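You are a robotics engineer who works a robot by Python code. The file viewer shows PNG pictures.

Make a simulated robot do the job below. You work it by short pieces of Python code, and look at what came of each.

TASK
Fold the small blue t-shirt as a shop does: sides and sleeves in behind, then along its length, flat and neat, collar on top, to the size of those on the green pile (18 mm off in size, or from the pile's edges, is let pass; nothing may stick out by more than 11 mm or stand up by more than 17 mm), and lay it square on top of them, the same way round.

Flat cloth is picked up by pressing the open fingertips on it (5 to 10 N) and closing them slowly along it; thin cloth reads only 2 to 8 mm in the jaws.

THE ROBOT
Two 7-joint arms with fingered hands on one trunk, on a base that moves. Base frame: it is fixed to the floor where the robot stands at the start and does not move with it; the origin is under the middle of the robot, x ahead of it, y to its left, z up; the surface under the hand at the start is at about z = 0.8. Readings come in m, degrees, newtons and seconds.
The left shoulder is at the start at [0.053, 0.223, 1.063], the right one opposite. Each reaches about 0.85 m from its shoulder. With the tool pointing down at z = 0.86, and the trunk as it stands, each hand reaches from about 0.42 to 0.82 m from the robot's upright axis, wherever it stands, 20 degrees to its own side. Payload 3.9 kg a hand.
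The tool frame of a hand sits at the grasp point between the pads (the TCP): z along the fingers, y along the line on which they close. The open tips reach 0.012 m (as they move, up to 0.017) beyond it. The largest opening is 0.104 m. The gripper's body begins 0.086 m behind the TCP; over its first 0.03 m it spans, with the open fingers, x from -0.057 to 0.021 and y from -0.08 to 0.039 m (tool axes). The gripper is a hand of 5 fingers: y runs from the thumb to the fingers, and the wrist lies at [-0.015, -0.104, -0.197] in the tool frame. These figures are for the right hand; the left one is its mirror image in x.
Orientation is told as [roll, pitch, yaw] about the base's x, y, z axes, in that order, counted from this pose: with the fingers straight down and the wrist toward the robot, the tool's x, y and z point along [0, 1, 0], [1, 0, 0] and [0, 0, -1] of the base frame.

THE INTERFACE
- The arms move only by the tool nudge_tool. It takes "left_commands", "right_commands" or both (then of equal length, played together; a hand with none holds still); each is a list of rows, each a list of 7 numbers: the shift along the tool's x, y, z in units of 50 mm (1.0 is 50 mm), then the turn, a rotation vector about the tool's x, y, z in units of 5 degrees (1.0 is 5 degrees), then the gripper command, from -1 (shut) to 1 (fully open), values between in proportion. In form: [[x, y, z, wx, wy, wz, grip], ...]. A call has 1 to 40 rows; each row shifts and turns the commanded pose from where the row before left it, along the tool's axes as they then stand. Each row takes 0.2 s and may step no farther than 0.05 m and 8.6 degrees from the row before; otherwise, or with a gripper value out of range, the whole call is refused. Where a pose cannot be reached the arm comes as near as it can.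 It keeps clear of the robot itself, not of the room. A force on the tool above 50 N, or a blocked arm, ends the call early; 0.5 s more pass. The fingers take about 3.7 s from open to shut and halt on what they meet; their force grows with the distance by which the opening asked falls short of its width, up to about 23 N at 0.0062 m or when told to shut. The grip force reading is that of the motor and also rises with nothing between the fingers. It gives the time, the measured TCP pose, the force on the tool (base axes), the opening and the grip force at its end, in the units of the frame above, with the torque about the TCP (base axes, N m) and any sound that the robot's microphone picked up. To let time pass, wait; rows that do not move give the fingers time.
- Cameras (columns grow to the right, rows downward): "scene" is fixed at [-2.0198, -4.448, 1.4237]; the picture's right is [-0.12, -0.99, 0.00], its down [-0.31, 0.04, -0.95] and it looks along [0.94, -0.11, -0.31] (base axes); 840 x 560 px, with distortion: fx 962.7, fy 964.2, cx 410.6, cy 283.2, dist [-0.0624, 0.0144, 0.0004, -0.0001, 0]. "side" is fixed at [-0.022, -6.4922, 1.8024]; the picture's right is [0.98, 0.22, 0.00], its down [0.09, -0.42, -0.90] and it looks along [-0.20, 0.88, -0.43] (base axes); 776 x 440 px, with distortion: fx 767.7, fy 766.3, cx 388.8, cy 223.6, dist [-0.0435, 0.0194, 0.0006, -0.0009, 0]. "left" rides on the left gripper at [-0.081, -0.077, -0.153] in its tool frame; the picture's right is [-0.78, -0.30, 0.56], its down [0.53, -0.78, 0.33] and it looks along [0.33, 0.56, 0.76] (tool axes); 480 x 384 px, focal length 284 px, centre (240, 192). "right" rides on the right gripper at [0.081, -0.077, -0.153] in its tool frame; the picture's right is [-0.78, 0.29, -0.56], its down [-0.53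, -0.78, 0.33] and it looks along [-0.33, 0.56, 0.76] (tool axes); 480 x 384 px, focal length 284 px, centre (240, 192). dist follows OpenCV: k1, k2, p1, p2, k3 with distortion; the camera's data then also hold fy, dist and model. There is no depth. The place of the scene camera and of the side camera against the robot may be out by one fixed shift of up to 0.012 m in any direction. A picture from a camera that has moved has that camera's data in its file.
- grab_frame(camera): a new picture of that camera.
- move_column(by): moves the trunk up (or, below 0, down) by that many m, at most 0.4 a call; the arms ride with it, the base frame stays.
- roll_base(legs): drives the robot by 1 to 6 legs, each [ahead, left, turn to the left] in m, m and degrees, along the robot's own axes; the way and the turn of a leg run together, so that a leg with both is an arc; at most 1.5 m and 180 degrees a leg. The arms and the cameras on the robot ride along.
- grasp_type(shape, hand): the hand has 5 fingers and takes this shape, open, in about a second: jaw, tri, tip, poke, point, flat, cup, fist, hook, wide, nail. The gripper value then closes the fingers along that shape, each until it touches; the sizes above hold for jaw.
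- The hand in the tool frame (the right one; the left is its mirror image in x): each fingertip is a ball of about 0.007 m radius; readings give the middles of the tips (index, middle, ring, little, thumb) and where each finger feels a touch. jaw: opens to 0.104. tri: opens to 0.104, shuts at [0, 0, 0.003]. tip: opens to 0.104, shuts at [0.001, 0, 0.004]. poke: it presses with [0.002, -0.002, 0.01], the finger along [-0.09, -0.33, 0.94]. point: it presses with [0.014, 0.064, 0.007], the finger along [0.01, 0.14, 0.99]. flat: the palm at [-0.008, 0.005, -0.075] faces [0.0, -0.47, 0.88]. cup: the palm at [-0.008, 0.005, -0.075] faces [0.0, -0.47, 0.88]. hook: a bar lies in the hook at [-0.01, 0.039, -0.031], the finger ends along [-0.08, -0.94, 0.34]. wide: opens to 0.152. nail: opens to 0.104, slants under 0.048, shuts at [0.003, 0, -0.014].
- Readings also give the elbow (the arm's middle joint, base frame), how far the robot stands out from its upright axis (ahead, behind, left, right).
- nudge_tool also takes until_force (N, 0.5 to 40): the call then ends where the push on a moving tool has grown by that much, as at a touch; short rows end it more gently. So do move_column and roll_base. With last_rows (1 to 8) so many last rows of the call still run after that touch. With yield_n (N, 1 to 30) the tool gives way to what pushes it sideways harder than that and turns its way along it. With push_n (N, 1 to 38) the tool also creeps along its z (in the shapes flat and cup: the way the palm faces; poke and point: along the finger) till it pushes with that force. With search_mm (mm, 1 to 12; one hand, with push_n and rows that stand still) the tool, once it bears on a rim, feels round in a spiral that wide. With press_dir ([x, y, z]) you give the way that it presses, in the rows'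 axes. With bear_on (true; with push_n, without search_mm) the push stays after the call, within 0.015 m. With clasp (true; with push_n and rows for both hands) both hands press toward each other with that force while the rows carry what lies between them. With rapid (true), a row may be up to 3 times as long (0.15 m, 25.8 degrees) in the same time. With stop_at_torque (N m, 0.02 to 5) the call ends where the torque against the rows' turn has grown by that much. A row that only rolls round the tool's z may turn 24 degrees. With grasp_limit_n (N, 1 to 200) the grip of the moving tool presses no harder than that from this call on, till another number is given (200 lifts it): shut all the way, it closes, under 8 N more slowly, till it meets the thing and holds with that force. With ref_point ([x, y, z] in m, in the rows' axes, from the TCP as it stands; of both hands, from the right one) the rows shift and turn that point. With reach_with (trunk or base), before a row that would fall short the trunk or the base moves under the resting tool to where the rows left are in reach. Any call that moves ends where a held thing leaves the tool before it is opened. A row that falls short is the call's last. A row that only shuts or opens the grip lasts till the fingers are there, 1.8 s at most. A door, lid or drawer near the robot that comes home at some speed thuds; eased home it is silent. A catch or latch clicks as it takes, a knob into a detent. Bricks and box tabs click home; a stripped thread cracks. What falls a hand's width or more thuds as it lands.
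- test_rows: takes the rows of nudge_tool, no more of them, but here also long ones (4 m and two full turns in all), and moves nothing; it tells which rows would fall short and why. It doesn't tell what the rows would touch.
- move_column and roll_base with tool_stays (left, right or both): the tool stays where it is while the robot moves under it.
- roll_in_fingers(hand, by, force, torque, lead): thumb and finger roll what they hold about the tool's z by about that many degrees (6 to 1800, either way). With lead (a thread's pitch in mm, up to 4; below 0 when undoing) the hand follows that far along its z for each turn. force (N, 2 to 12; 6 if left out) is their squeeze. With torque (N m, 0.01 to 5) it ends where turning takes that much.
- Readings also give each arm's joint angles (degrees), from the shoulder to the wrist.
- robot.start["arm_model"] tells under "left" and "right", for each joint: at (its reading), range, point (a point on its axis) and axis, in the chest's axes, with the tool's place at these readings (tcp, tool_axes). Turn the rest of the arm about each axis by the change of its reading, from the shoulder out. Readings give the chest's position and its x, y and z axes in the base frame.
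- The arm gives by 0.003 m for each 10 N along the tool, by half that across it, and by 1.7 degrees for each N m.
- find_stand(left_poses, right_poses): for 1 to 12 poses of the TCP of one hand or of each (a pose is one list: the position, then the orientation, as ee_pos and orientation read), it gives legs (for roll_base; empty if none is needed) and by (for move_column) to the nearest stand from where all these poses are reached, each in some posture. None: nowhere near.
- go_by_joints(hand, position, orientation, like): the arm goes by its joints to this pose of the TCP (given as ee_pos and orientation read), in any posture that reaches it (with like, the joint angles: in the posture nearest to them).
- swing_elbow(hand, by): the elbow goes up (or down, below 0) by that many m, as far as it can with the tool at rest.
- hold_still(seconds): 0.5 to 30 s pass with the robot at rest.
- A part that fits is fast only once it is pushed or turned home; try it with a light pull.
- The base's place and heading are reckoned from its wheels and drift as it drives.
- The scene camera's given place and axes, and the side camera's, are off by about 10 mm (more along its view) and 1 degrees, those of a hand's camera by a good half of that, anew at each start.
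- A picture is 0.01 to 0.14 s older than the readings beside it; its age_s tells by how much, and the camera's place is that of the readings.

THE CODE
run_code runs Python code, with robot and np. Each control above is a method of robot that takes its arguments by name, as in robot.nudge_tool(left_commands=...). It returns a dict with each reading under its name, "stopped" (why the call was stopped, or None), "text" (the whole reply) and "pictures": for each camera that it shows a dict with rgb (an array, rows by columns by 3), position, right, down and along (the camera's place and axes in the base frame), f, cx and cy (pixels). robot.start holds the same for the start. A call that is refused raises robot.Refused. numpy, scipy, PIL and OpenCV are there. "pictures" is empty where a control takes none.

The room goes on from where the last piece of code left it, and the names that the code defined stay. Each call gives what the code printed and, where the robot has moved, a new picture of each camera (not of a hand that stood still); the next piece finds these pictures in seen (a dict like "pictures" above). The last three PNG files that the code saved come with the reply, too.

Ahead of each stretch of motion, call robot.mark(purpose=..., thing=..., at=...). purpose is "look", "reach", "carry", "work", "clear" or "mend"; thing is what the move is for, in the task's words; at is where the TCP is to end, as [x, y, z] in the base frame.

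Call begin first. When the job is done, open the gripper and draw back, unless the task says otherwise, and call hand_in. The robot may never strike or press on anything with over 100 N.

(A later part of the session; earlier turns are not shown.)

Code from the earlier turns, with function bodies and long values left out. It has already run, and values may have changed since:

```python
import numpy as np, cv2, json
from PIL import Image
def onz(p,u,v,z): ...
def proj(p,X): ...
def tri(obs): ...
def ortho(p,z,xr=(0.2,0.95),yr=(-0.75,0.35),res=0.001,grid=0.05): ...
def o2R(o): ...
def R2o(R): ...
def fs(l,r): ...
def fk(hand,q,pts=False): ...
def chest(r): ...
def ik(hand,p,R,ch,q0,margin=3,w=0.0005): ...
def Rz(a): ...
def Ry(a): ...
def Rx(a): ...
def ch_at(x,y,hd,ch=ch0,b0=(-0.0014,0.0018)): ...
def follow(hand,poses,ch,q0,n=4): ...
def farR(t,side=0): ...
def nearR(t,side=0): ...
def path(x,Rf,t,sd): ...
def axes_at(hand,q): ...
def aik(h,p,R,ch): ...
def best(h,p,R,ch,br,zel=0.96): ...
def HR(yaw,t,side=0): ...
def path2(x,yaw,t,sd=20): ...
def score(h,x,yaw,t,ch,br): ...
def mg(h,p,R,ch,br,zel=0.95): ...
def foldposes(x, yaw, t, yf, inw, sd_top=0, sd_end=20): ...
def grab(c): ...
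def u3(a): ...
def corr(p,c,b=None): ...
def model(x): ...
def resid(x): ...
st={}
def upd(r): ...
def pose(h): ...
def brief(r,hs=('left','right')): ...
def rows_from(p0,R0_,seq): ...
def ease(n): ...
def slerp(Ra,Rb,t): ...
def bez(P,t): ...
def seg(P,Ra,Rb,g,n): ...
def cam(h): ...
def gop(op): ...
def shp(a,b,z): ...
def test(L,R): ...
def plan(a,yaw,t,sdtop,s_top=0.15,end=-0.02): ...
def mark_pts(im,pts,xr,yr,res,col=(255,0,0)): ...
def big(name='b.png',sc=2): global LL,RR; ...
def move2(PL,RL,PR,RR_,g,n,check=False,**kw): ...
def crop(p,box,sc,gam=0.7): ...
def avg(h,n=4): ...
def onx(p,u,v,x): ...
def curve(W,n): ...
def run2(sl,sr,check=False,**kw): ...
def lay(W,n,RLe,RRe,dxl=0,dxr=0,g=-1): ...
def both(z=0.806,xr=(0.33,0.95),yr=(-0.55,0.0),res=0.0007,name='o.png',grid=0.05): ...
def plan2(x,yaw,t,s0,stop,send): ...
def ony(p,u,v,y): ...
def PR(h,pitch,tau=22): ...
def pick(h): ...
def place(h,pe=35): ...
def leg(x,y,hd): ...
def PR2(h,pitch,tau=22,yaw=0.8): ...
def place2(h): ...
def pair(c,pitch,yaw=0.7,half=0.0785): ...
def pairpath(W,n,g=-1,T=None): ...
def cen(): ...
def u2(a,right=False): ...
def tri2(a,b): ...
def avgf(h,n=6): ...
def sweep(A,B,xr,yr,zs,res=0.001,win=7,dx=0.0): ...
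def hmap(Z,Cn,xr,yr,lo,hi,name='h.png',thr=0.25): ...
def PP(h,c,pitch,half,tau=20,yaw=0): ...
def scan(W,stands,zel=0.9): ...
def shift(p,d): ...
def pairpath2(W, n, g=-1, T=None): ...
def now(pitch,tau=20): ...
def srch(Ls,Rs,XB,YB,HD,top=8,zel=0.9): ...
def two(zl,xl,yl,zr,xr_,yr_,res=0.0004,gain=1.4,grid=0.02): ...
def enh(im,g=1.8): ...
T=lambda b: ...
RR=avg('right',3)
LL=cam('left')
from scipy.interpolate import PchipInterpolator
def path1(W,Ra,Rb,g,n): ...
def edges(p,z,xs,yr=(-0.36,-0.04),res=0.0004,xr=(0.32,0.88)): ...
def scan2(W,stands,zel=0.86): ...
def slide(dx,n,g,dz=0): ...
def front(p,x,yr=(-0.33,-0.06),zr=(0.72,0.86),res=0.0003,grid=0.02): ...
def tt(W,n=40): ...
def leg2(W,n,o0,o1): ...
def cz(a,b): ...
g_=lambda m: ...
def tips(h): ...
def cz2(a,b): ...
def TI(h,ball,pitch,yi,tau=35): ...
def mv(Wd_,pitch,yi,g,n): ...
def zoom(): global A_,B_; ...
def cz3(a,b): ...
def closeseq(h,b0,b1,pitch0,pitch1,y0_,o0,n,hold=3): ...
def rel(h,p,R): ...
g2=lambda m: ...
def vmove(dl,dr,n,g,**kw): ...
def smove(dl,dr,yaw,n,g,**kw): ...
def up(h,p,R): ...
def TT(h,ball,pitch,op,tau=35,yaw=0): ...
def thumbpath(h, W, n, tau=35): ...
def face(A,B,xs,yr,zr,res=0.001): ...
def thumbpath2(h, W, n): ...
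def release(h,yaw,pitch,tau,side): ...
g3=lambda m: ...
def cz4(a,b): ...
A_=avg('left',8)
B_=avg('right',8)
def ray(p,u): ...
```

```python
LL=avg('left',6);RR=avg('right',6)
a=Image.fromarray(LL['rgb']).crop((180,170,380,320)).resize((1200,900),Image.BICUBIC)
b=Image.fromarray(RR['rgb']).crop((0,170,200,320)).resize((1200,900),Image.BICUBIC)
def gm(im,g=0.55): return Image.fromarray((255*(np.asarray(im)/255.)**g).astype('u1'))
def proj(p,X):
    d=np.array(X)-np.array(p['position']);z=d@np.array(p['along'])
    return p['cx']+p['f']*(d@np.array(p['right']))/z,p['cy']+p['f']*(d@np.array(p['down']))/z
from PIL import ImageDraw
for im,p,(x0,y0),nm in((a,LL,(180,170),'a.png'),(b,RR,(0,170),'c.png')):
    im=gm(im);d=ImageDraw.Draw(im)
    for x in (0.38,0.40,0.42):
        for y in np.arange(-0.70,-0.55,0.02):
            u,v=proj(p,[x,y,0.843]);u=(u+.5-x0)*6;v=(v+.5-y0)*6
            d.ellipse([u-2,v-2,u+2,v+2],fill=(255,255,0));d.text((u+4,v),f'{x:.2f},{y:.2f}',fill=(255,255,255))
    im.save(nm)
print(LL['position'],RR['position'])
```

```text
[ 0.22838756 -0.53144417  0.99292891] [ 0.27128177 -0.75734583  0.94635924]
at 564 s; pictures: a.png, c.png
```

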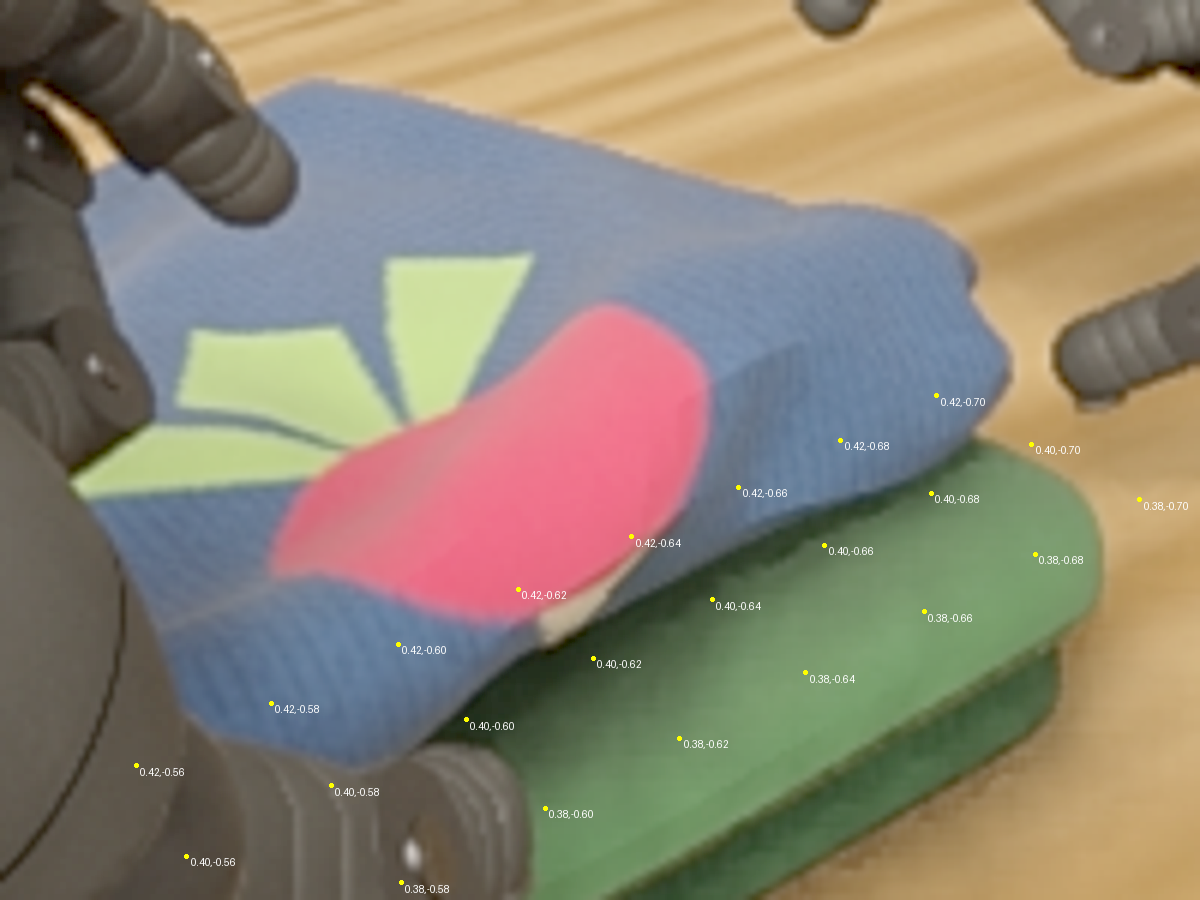

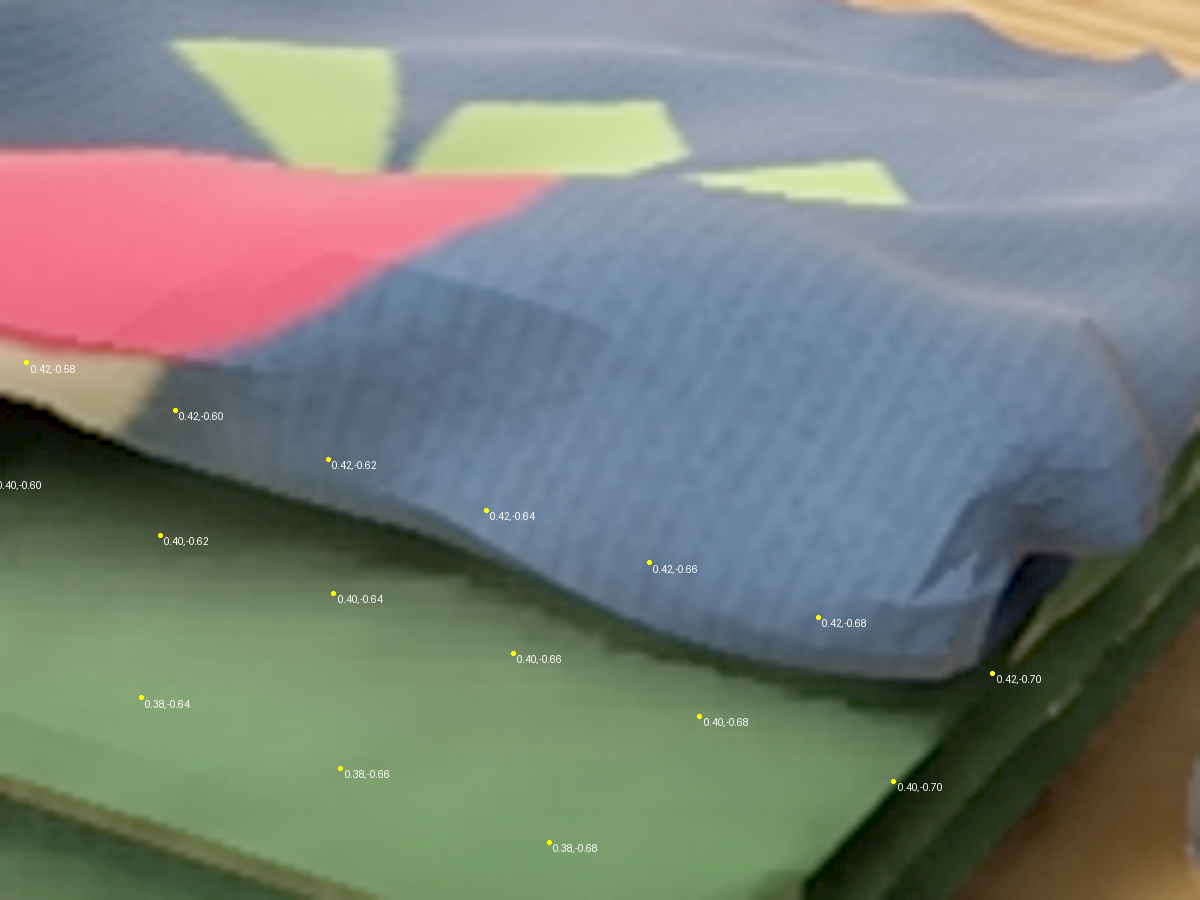

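```python
for h in ('left','right'):
    p,R=pose(h);print(h,np.round(st[h+'_fingertips'],3).tolist());print([(p+R@np.array(t)).round(3).tolist() for t in st[h+'_fingertips']])
def thumbpath3(h,W,n):
    # x,y,z,pitch,opening,tau,yaw
    W=np.array(W,float);d=np.r_[0,np.cumsum(np.linalg.norm(np.diff(W[:,:3],axis=0),axis=1)+0.0004*abs(np.diff(W[:,3]))+1e-4)]
    C=PchipInterpolator(d/d[-1],W)(ease(n))
    return [(*TT(h,c[:3],c[3],c[4],c[5],c[6]),gop(c[4])) for c in C]
for ball,pt,tau,yw in (((0.408,-0.605,0.8495),45,35,-12),((0.408,-0.605,0.8495),45,25,-8),((0.412,-0.605,0.872),50,30,-8)):
    p,R=TT('left',ball,pt,0.066,tau,yw)
    print(p.round(3),[(p+R@np.array(t)).round(3).tolist() for t in st['left_fingertips']],(p+R@np.array([0.015,-0.104,-0.197])).round(3))
WL=[[0.349,-0.575,0.8746,36,0.066,35,-12],[0.362,-0.598,0.858,42,0.066,35,-8],[0.378,-0.604,0.850,44,0.066,35,-6],[0.408,-0.604,0.8495,44,0.066,35,-6],[0.412,-0.604,0.872,48,0.066,35,-6]]
WR=[[0.4185,-0.7357,0.8363,42,0.066,35,0],[0.385,-0.728,0.842,42,0.066,35,0],[0.368,-0.70,0.852,44,0.066,35,0],[0.385,-0.678,0.850,44,0.066,35,0],[0.425,-0.675,0.850,44,0.066,35,0],[0.428,-0.675,0.875,58,0.066,35,0]]
print(test(thumbpath3('left',WL,20),thumbpath3('right',WR,20)))
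```

```text
left [[0.0, 0.04, 0.003], [0.01, -0.004, -0.048], [0.025, -0.006, -0.055], [0.037, -0.008, -0.061], [0.0, -0.041, 0.003]]
[[0.413, -0.589, 0.922], [0.366, -0.541, 0.925], [0.369, -0.524, 0.922], [0.371, -0.511, 0.919], [0.349, -0.575, 0.875]]
right [[-0.0, 0.039, 0.004], [-0.008, -0.005, -0.048], [-0.025, -0.007, -0.056], [-0.036, -0.008, -0.062], [-0.0, -0.04, 0.003]]
[[0.478, -0.736, 0.889], [0.42, -0.771, 0.888], [0.42, -0.79, 0.884], [0.42, -0.802, 0.882], [0.419, -0.736, 0.836]]
[ 0.435 -0.609  0.88 ] [[0.464, -0.617, 0.906], [0.416, -0.569, 0.901], [0.42, -0.552, 0.897], [0.423, -0.54, 0.895], [0.408, -0.605, 0.849]] [ 0.283 -0.449  0.914]
[ 0.435 -0.607  0.88 ] [[0.464, -0.613, 0.906], [0.409, -0.575, 0.905], [0.409, -0.557, 0.903], [0.409, -0.544, 0.903], [0.408, -0.605, 0.849]] [ 0.255 -0.484  0.928]
[ 0.436 -0.607  0.905] [[0.463, -0.612, 0.933], [0.41, -0.571, 0.925], [0.412, -0.554, 0.922], [0.413, -0.541, 0.921], [0.412, -0.605, 0.871]] [ 0.262 -0.47   0.93 ]
every row is in reach
at 564 s; pictures: scene, side
```

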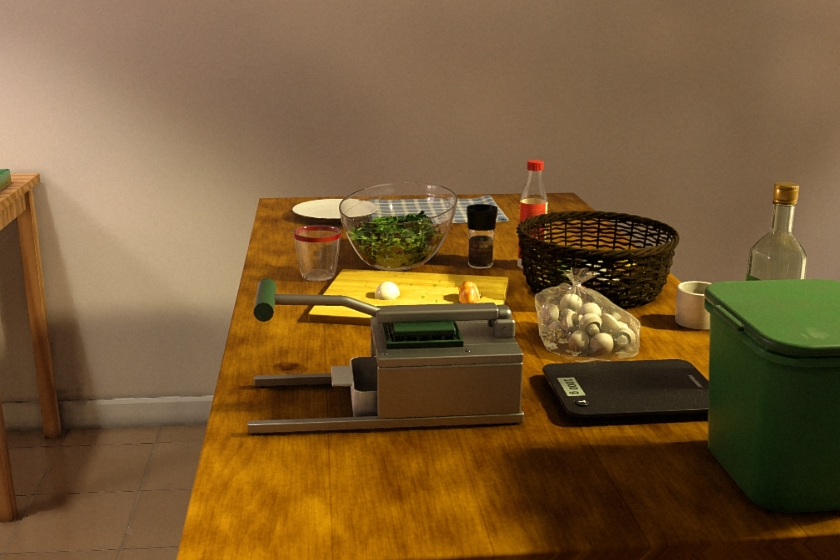

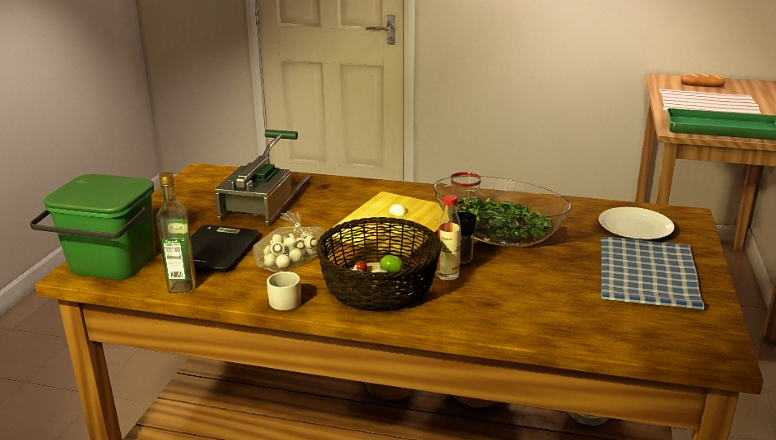

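```python
WL=[[0.349,-0.575,0.8746,36,0.066,35,-12],[0.360,-0.596,0.860,41,0.066,35,-8],[0.372,-0.604,0.8515,43,0.066,35,-6],[0.384,-0.605,0.8497,43,0.066,35,-6]]
WR=[[0.4185,-0.7357,0.8363,42,0.066,35,0],[0.394,-0.731,0.848,42,0.066,35,0],[0.378,-0.706,0.854,43,0.066,35,0],[0.386,-0.678,0.8505,43,0.066,35,0]]
sl=thumbpath3('left',WL,10);sr=thumbpath3('right',WR,10)
robot.mark(purpose='reach',thing='fold of the blue t-shirt',at=[float(v) for v in sr[-1][0]])
r=run2(sl,sr);print(tips('left'),tips('right'));big()
```

```text
t 566.0 stopped None
  left [0.4134, -0.6065, 0.8797] [-34.8, -43.3, -6.2] F [-0.4, 0.3, -0.6] op 0.0644 gf 0.0 q [51.1, 31.2, -55.5, 106.6, -2.8, -30.2, 78.0] el [0.075, -0.219, 0.859]
  right [0.4137, -0.6802, 0.8801] [35.0, -43.1, 0.3] F [-1.4, 0.1, -1.5] op 0.0674 gf 0.0 q [42.6, 40.2, -44.7, 111.8, 1.4, -28.8, 74.3] el [0.03, -1.022, 0.857]
  | left_touch: [-, -, -, -, [0.0043, -0.0441, 0.0111]]
  | right_touch: [-, -, -, -, [-0.005, -0.0455, 0.0107]]
  | left joints allow a turn about the tool's z of: [310.0, -120.0]
  | right joints allow a turn about the tool's z of: [110.0, -300.0]
[array([ 0.4438, -0.6118,  0.9049]), array([ 0.3851, -0.6051,  0.8497])] [array([ 0.4446, -0.678 ,  0.9048]), array([ 0.386 , -0.6786,  0.8506])]
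at 566 s; pictures: scene, right, left, side, b.png
```

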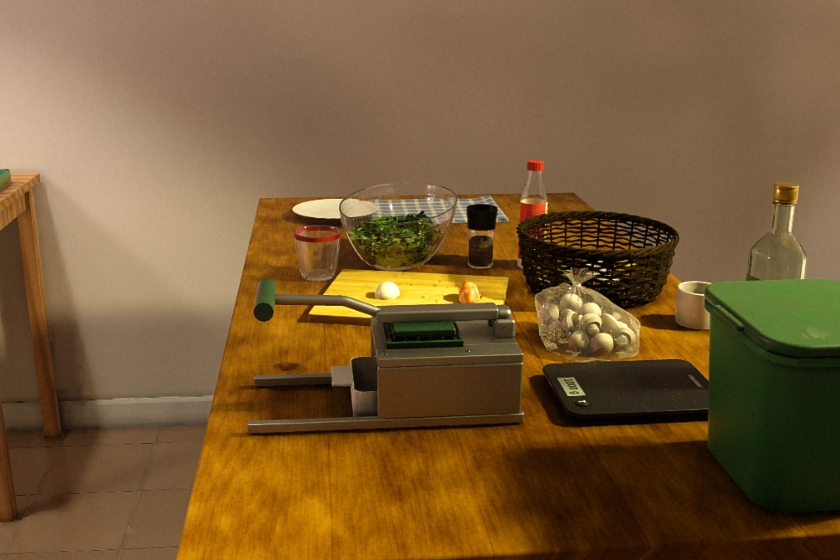

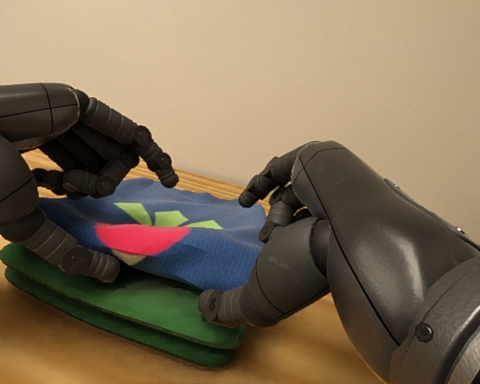

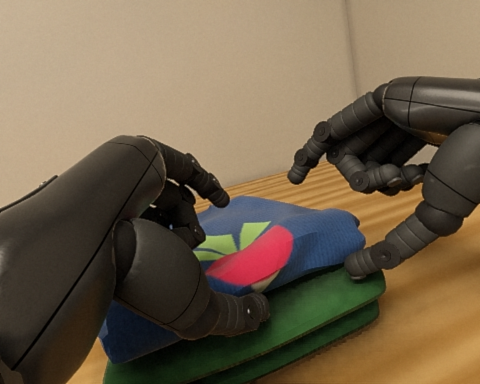

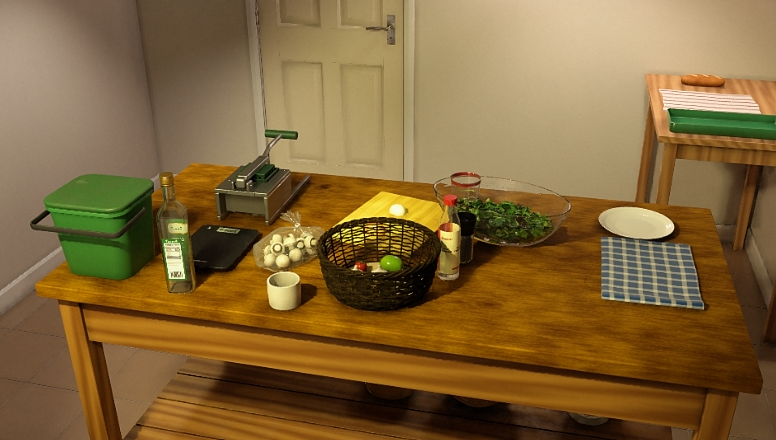

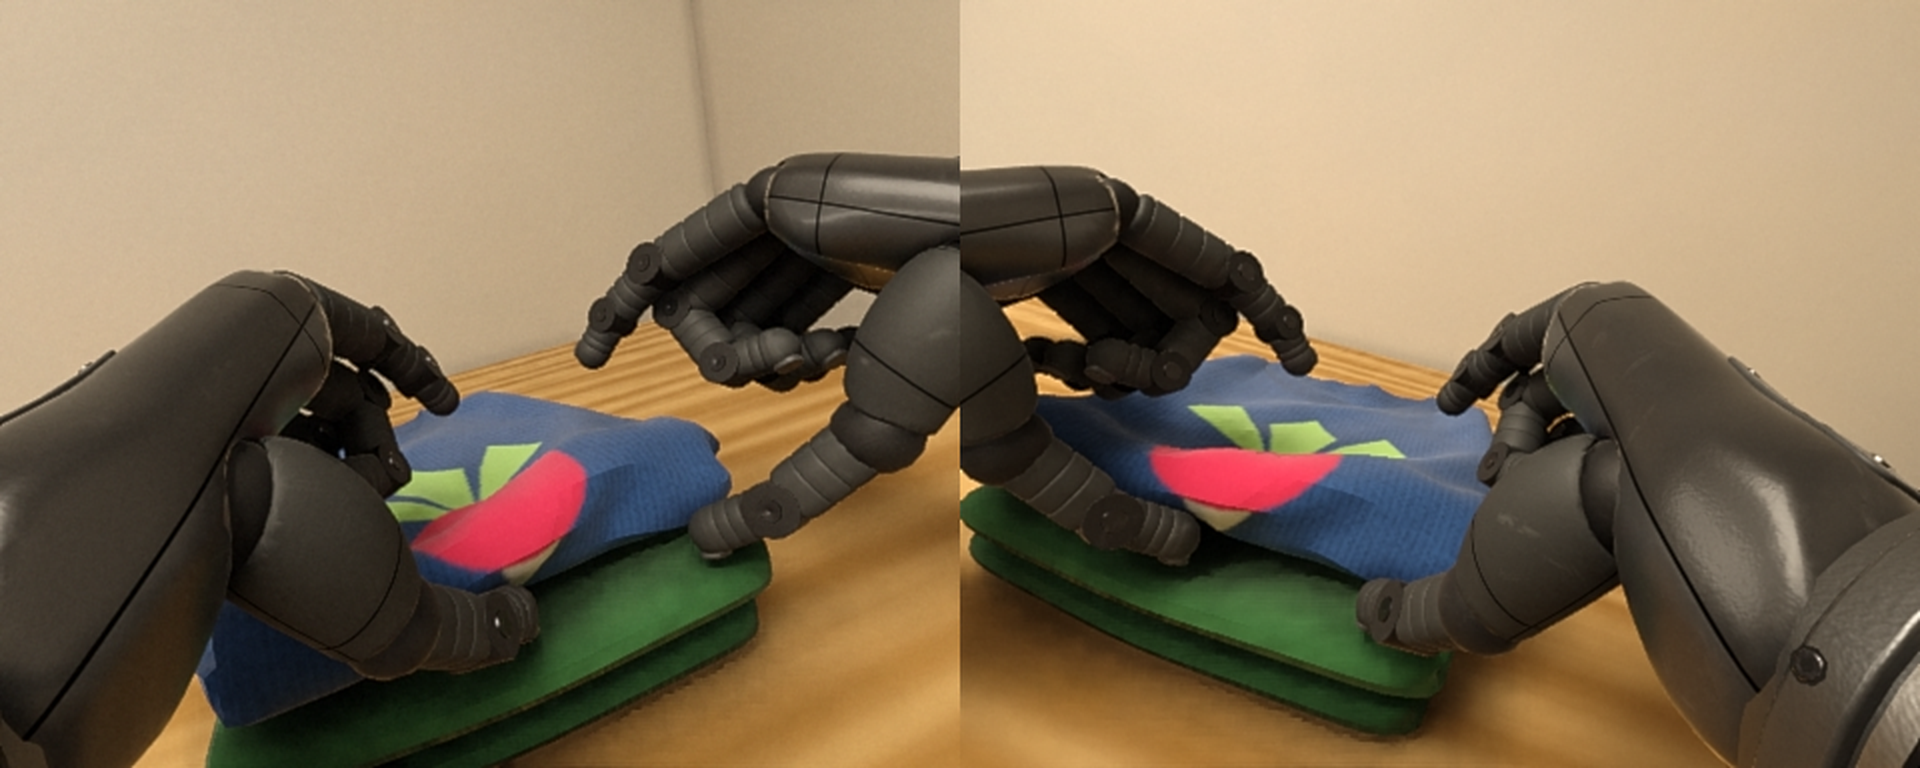

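```python
WL=[[0.3851,-0.6051,0.8497,43,0.066,35,-6],[0.395,-0.610,0.8498,43,0.066,35,-1],[0.405,-0.613,0.8500,43,0.066,35,3],[0.410,-0.613,0.858,43,0.066,35,3]]
sl=thumbpath3('left',WL,10)
robot.mark(purpose='reach',thing='fold of the blue t-shirt',at=[float(v) for v in sl[-1][0]])
print(test(sl,None))
r=robot.nudge_tool(left_commands=rows_from(*pose('left'),sl));brief(r);print(tips('left'));big()
```

```text
every row is in reach
t 568.6 stopped None
  left [0.4371, -0.6095, 0.8873] [-35.3, -42.8, 3.3] F [0.0, -0.3, -1.9] op 0.0657 gf 0.0 q [50.2, 24.5, -52.8, 104.7, -10.2, -40.5, 79.8] el [0.083, -0.254, 0.844]
  right [0.4139, -0.6797, 0.8798] [35.1, -43.1, 0.3] F [-1.0, 0.3, -2.0] op 0.0654 gf 0.0 q [42.4, 40.0, -44.6, 111.8, 1.2, -28.8, 74.3] el [0.03, -1.021, 0.856]
  | left joints allow a turn about the tool's z of: [320.0, -100.0]
[array([ 0.4682, -0.6097,  0.9122]), array([ 0.4087, -0.6129,  0.8575])]
at 569 s; pictures: scene, left, side, b.png
```

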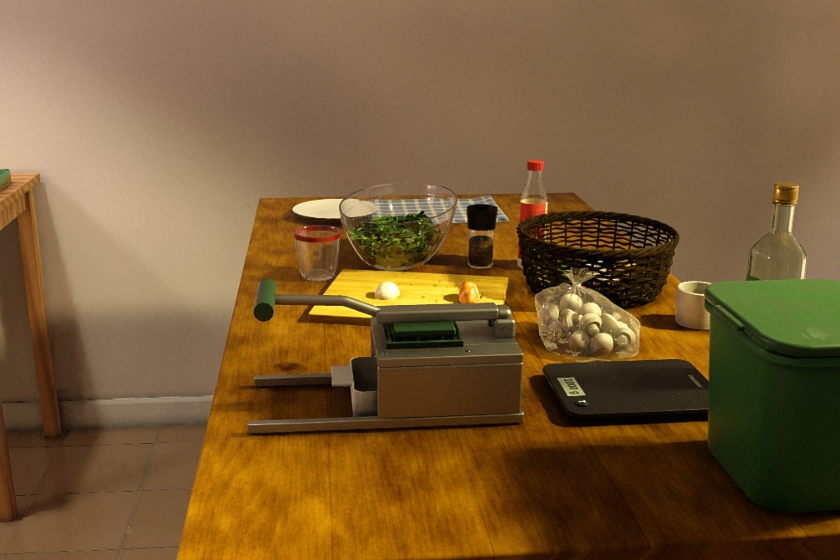

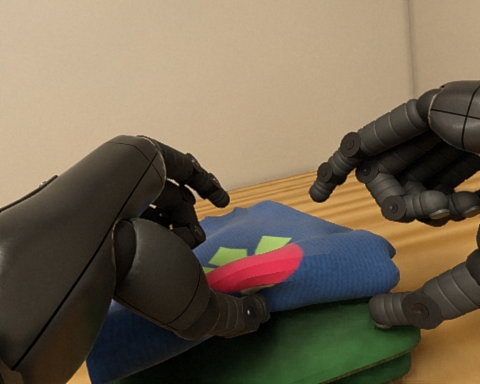

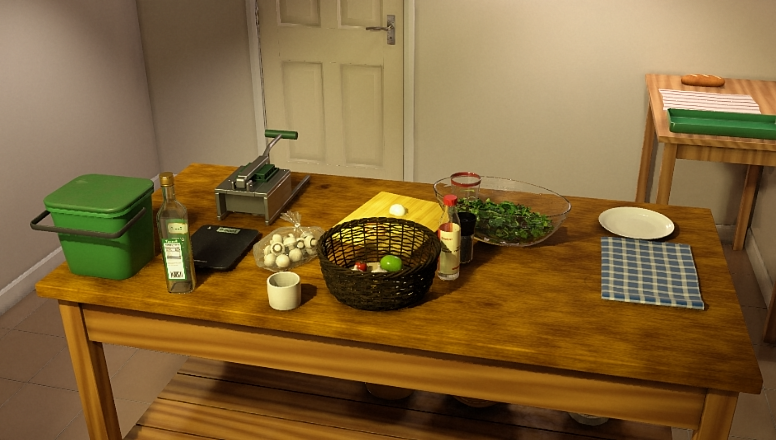

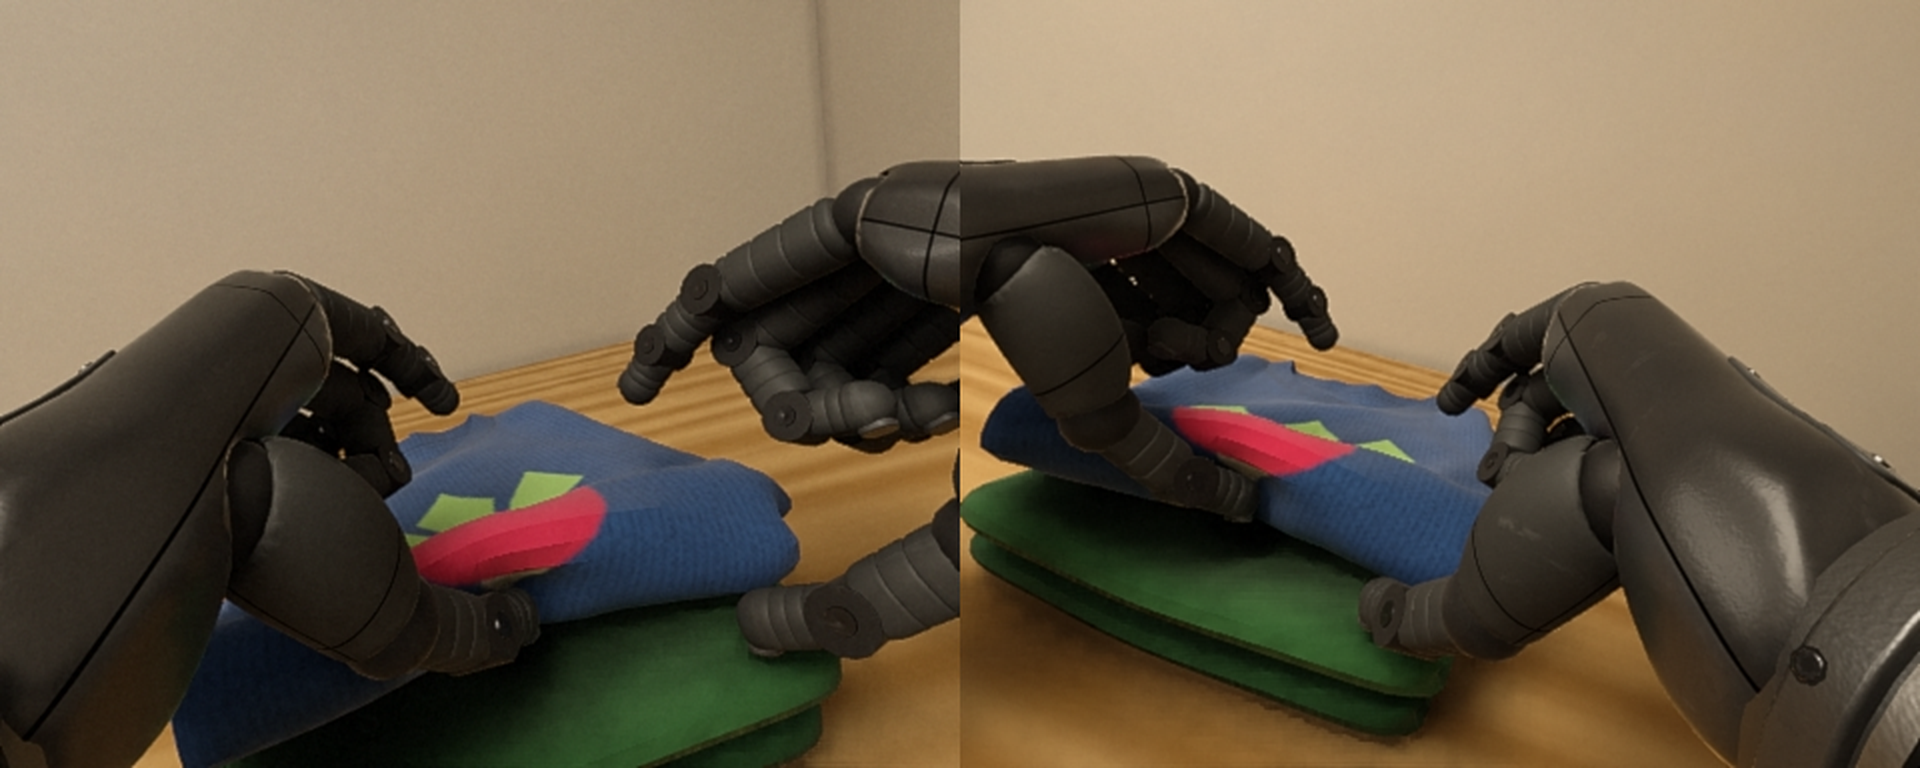

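```python
WL=[[0.4087,-0.6129,0.8575,43,0.066,35,3],[0.412,-0.614,0.868,46,0.066,35,3],[0.414,-0.614,0.878,49,0.066,35,3]]
sl=thumbpath3('left',WL,7)
robot.mark(purpose='work',thing='fold of the blue t-shirt',at=[float(v) for v in sl[-1][0]])
print(test(sl,None))
r=robot.nudge_tool(left_commands=rows_from(*pose('left'),sl));brief(r);print(tips('left'));big()
```

```text
every row is in reach
t 570.4 stopped None
  left [0.4392, -0.6113, 0.9101] [-34.9, -49.3, 3.0] F [-0.2, -0.1, -1.8] op 0.0659 gf 0.0 q [49.1, 23.3, -51.0, 105.2, -16.5, -37.8, 79.5] el [0.081, -0.26, 0.838]
  right [0.4139, -0.6797, 0.8799] [35.1, -43.1, 0.2] F [-1.8, -0.2, -1.3] op 0.0659 gf 0.1 q [42.4, 40.0, -44.6, 111.8, 1.2, -28.8, 74.3] el [0.029, -1.021, 0.856]
  | right_touch: [-, -, -, -, [-0.0049, -0.0447, 0.0117]]
  | left joints allow a turn about the tool's z of: [320.0, -90.0]
[array([ 0.4673, -0.6118,  0.9384]), array([ 0.4143, -0.6143,  0.8773])]
at 571 s; pictures: scene, right, left, side, b.png
```

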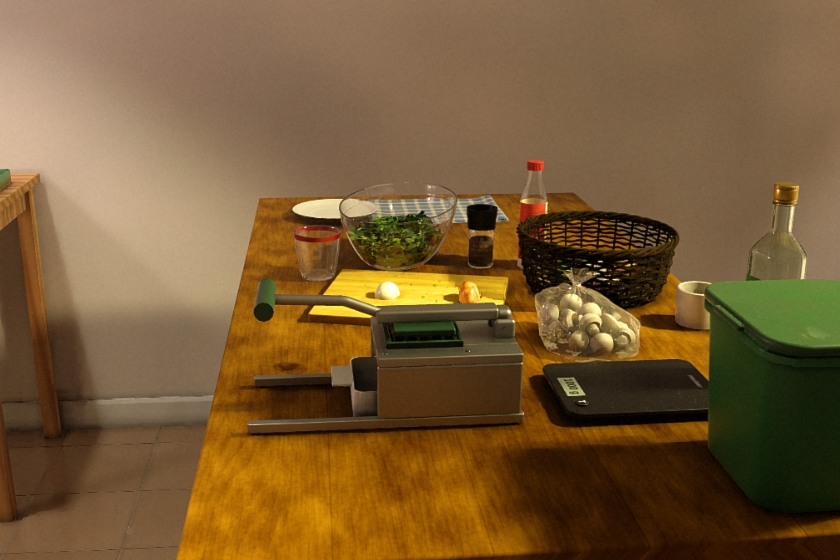

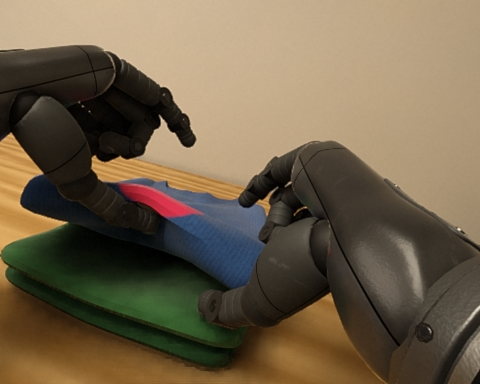

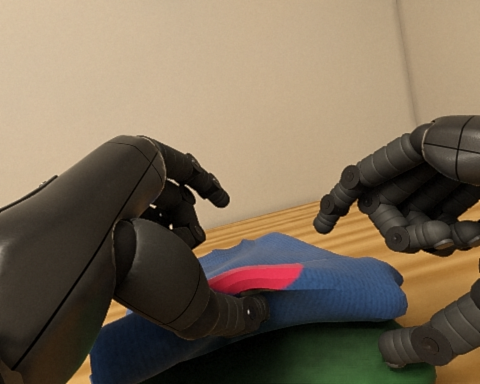

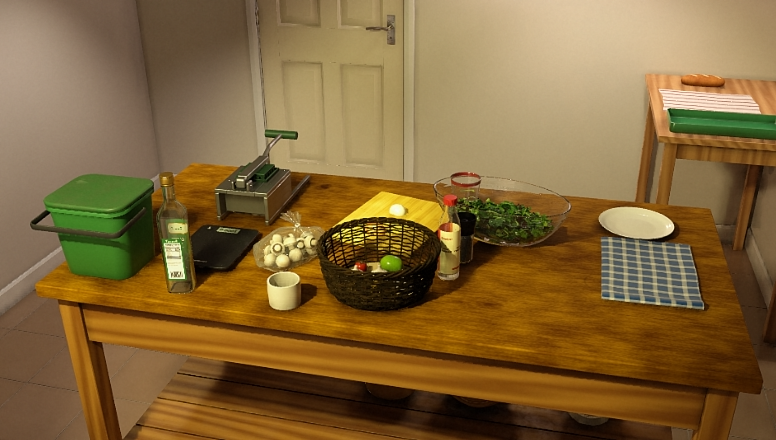

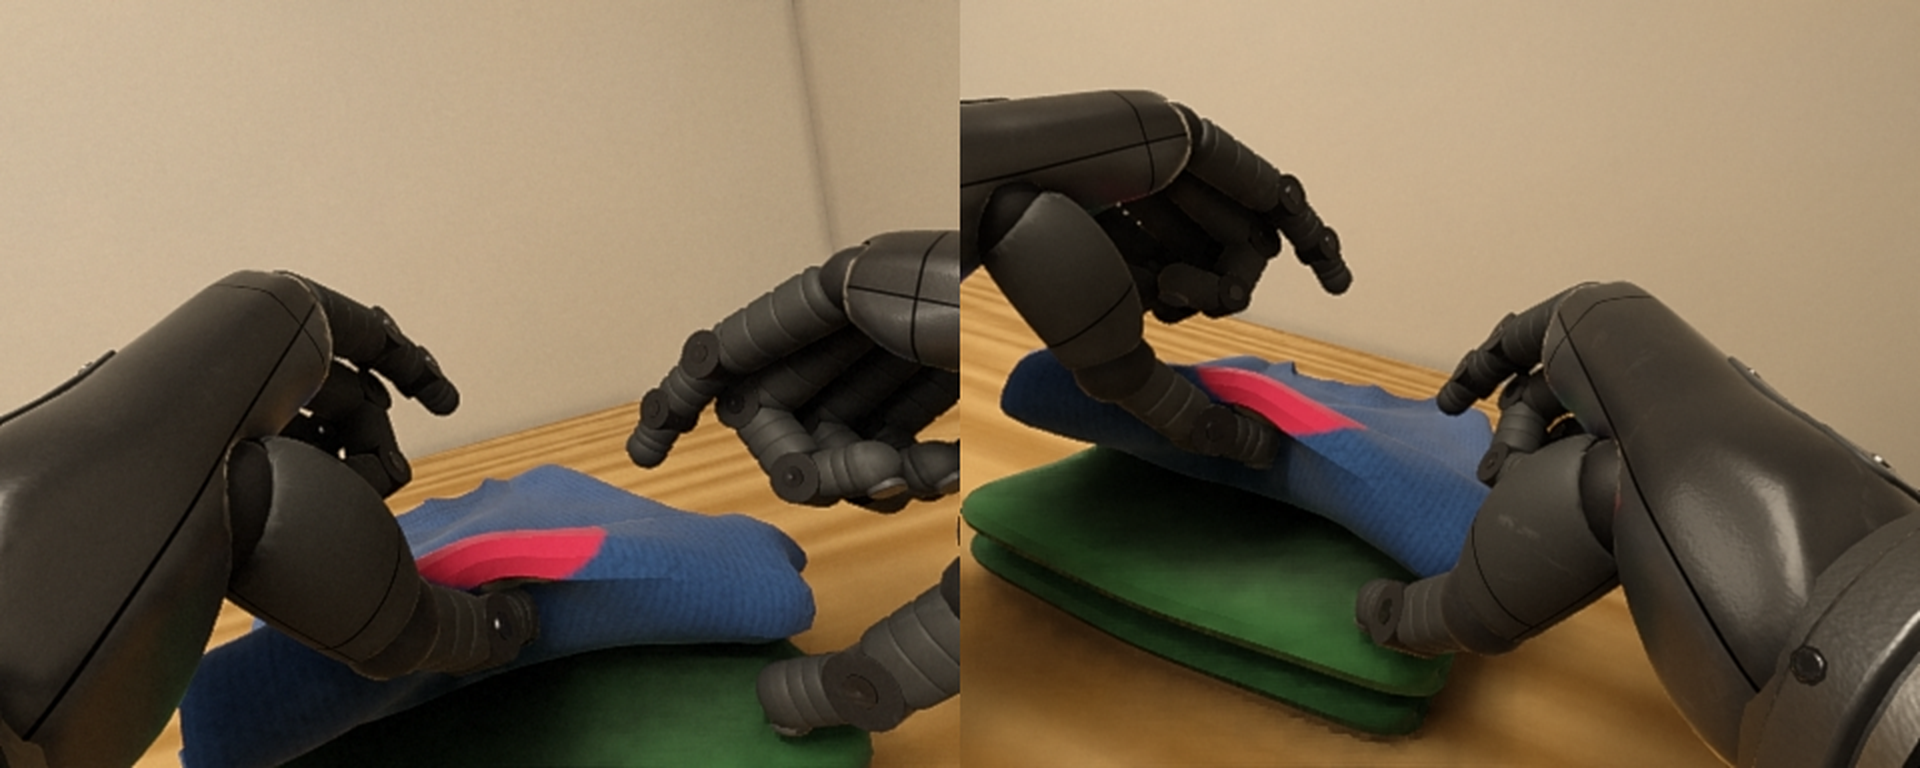

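```python
def dots(boxL,boxR,xs=(0.38,0.40,0.42,0.44),ys=np.arange(-0.70,-0.55,0.02),z=0.843,sc=6):
    for p,bx,nm in((LL,boxL,'a.png'),(RR,boxR,'c.png')):
        im=gm(Image.fromarray(p['rgb']).crop(bx).resize(((bx[2]-bx[0])*sc,(bx[3]-bx[1])*sc),Image.BICUBIC));d=ImageDraw.Draw(im)
        for x in xs:
            for y in ys:
                u,v=proj(p,[x,y,z]);u=(u+.5-bx[0])*sc;v=(v+.5-bx[1])*sc
                d.ellipse([u-2,v-2,u+2,v+2],fill=(255,255,0));d.text((u+4,v),f'{x:.2f},{y:.2f}',fill=(255,255,255))
        im.save(nm)
LL=avg('left',5);RR=avg('right',5)
dots((240,230,450,384),(90,170,300,330))
def xr_(p,a,x,right):
    o,d=ray(p,*u2(a,right));return (o+d*(x-o[0])/d[0]).round(4)
for a in ((560,646),(620,640),(680,640),(740,640),(790,635),(812,615)): print('L',[xr_(LL,a,x,False) for x in (0.41,0.42,0.43)])
for a in ((1280,497),(1330,517),(1370,545),(1410,575)): print('R',[xr_(RR,a,x,True) for x in (0.41,0.42,0.43)])
print(LL['position'],RR['position'])
```

```text
Traceback (most recent call last):
  File "code201", line 13, in <module>
    for a in ((560,646),(620,640),(680,640),(740,640),(790,635),(812,615)): print('L',[xr_(LL,a,x,False) for x in (0.41,0.42,0.43)])
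                                                                                       ~~~^^^^^^^^^^^^^^
  File "code201", line 12, in xr_
    o,d=ray(p,*u2(a,right));return (o+d*(x-o[0])/d[0]).round(4)
        ~~~^^^^^^^^^^^^^^^^
TypeError: ray() takes 2 positional arguments but 3 were given
at 571 s; pictures: a.png, c.png
```

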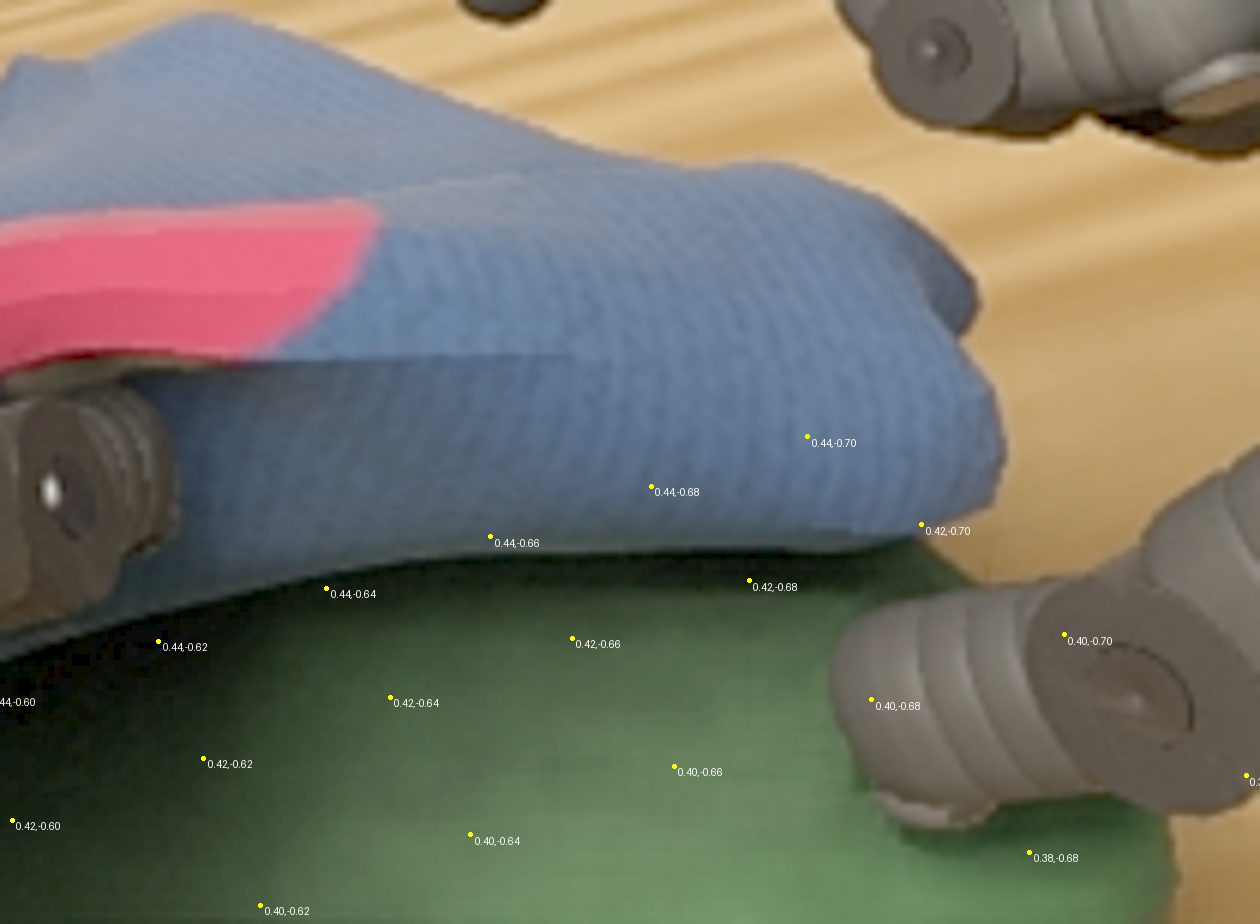

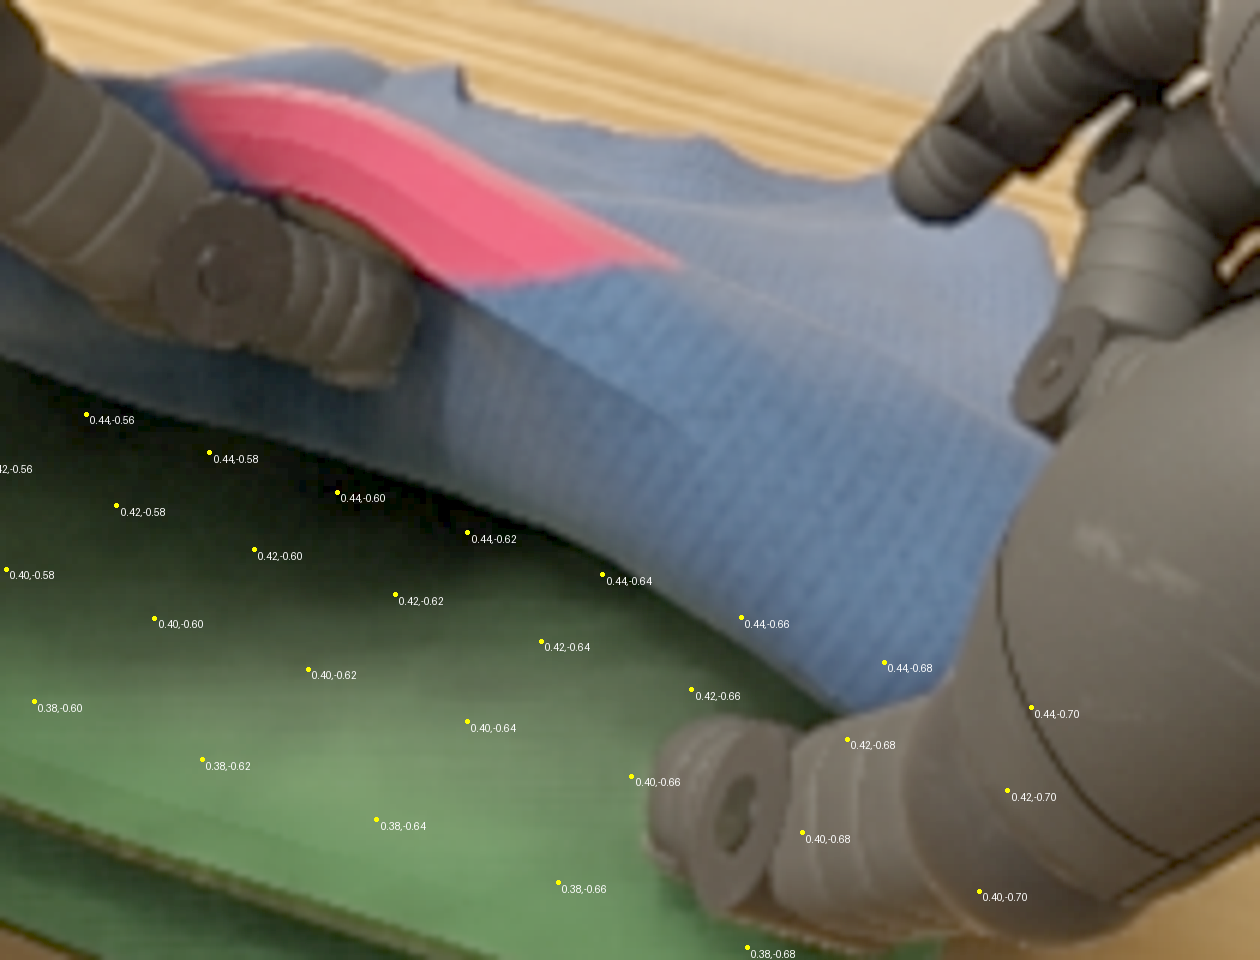

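```python
def ray(p,u,v):
    d=np.array(p['along'])+np.array(p['right'])*(u-p['cx'])/p['f']+np.array(p['down'])*(v-p['cy'])/p['f']
    return np.array(p['position'],float),d/np.linalg.norm(d)
WL=[[0.4143,-0.6143,0.8773,49,0.066,35,3],[0.418,-0.614,0.891,52,0.066,35,0]]
WR=[[0.386,-0.6786,0.8506,43,0.066,35,0],[0.402,-0.672,0.8506,43,0.066,35,-6]]
sl=thumbpath3('left',WL,7);sr=thumbpath3('right',WR,7)
robot.mark(purpose='reach',thing='fold of the blue t-shirt',at=[float(v) for v in sr[-1][0]])
r=run2(sl,sr);print(tips('left'),tips('right'));big();print(LL['position'],RR['position'])
```

```text
t 572.4 stopped None
  left [0.4408, -0.6116, 0.9247] [-34.9, -51.8, 0.0] F [-0.4, 0.0, -1.7] op 0.0659 gf 0.1 q [50.6, 24.7, -50.9, 104.7, -15.0, -33.3, 79.0] el [0.085, -0.253, 0.846]
  right [0.4292, -0.6768, 0.8798] [35.2, -43.0, -6.0] F [-1.3, 0.5, -1.5] op 0.0674 gf 0.0 q [41.0, 34.1, -42.1, 110.8, -4.8, -35.7, 74.6] el [0.035, -0.994, 0.836]
  | right_touch: [-, -, -, -, [-0.0043, -0.0441, 0.0105]]
  | left joints allow a turn about the tool's z of: [310.0, -100.0]
  | right joints allow a turn about the tool's z of: [120.0, -310.0]
[array([ 0.4675, -0.6135,  0.9542]), array([ 0.4173, -0.6133,  0.8908])] [array([ 0.4602, -0.678 ,  0.9044]), array([ 0.4   , -0.6715,  0.85  ])]
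[ 0.26227417 -0.59633598  0.96929851] [ 0.25079048 -0.68064016  0.9569565 ]
at 573 s; pictures: scene, right, left, side, b.png
```

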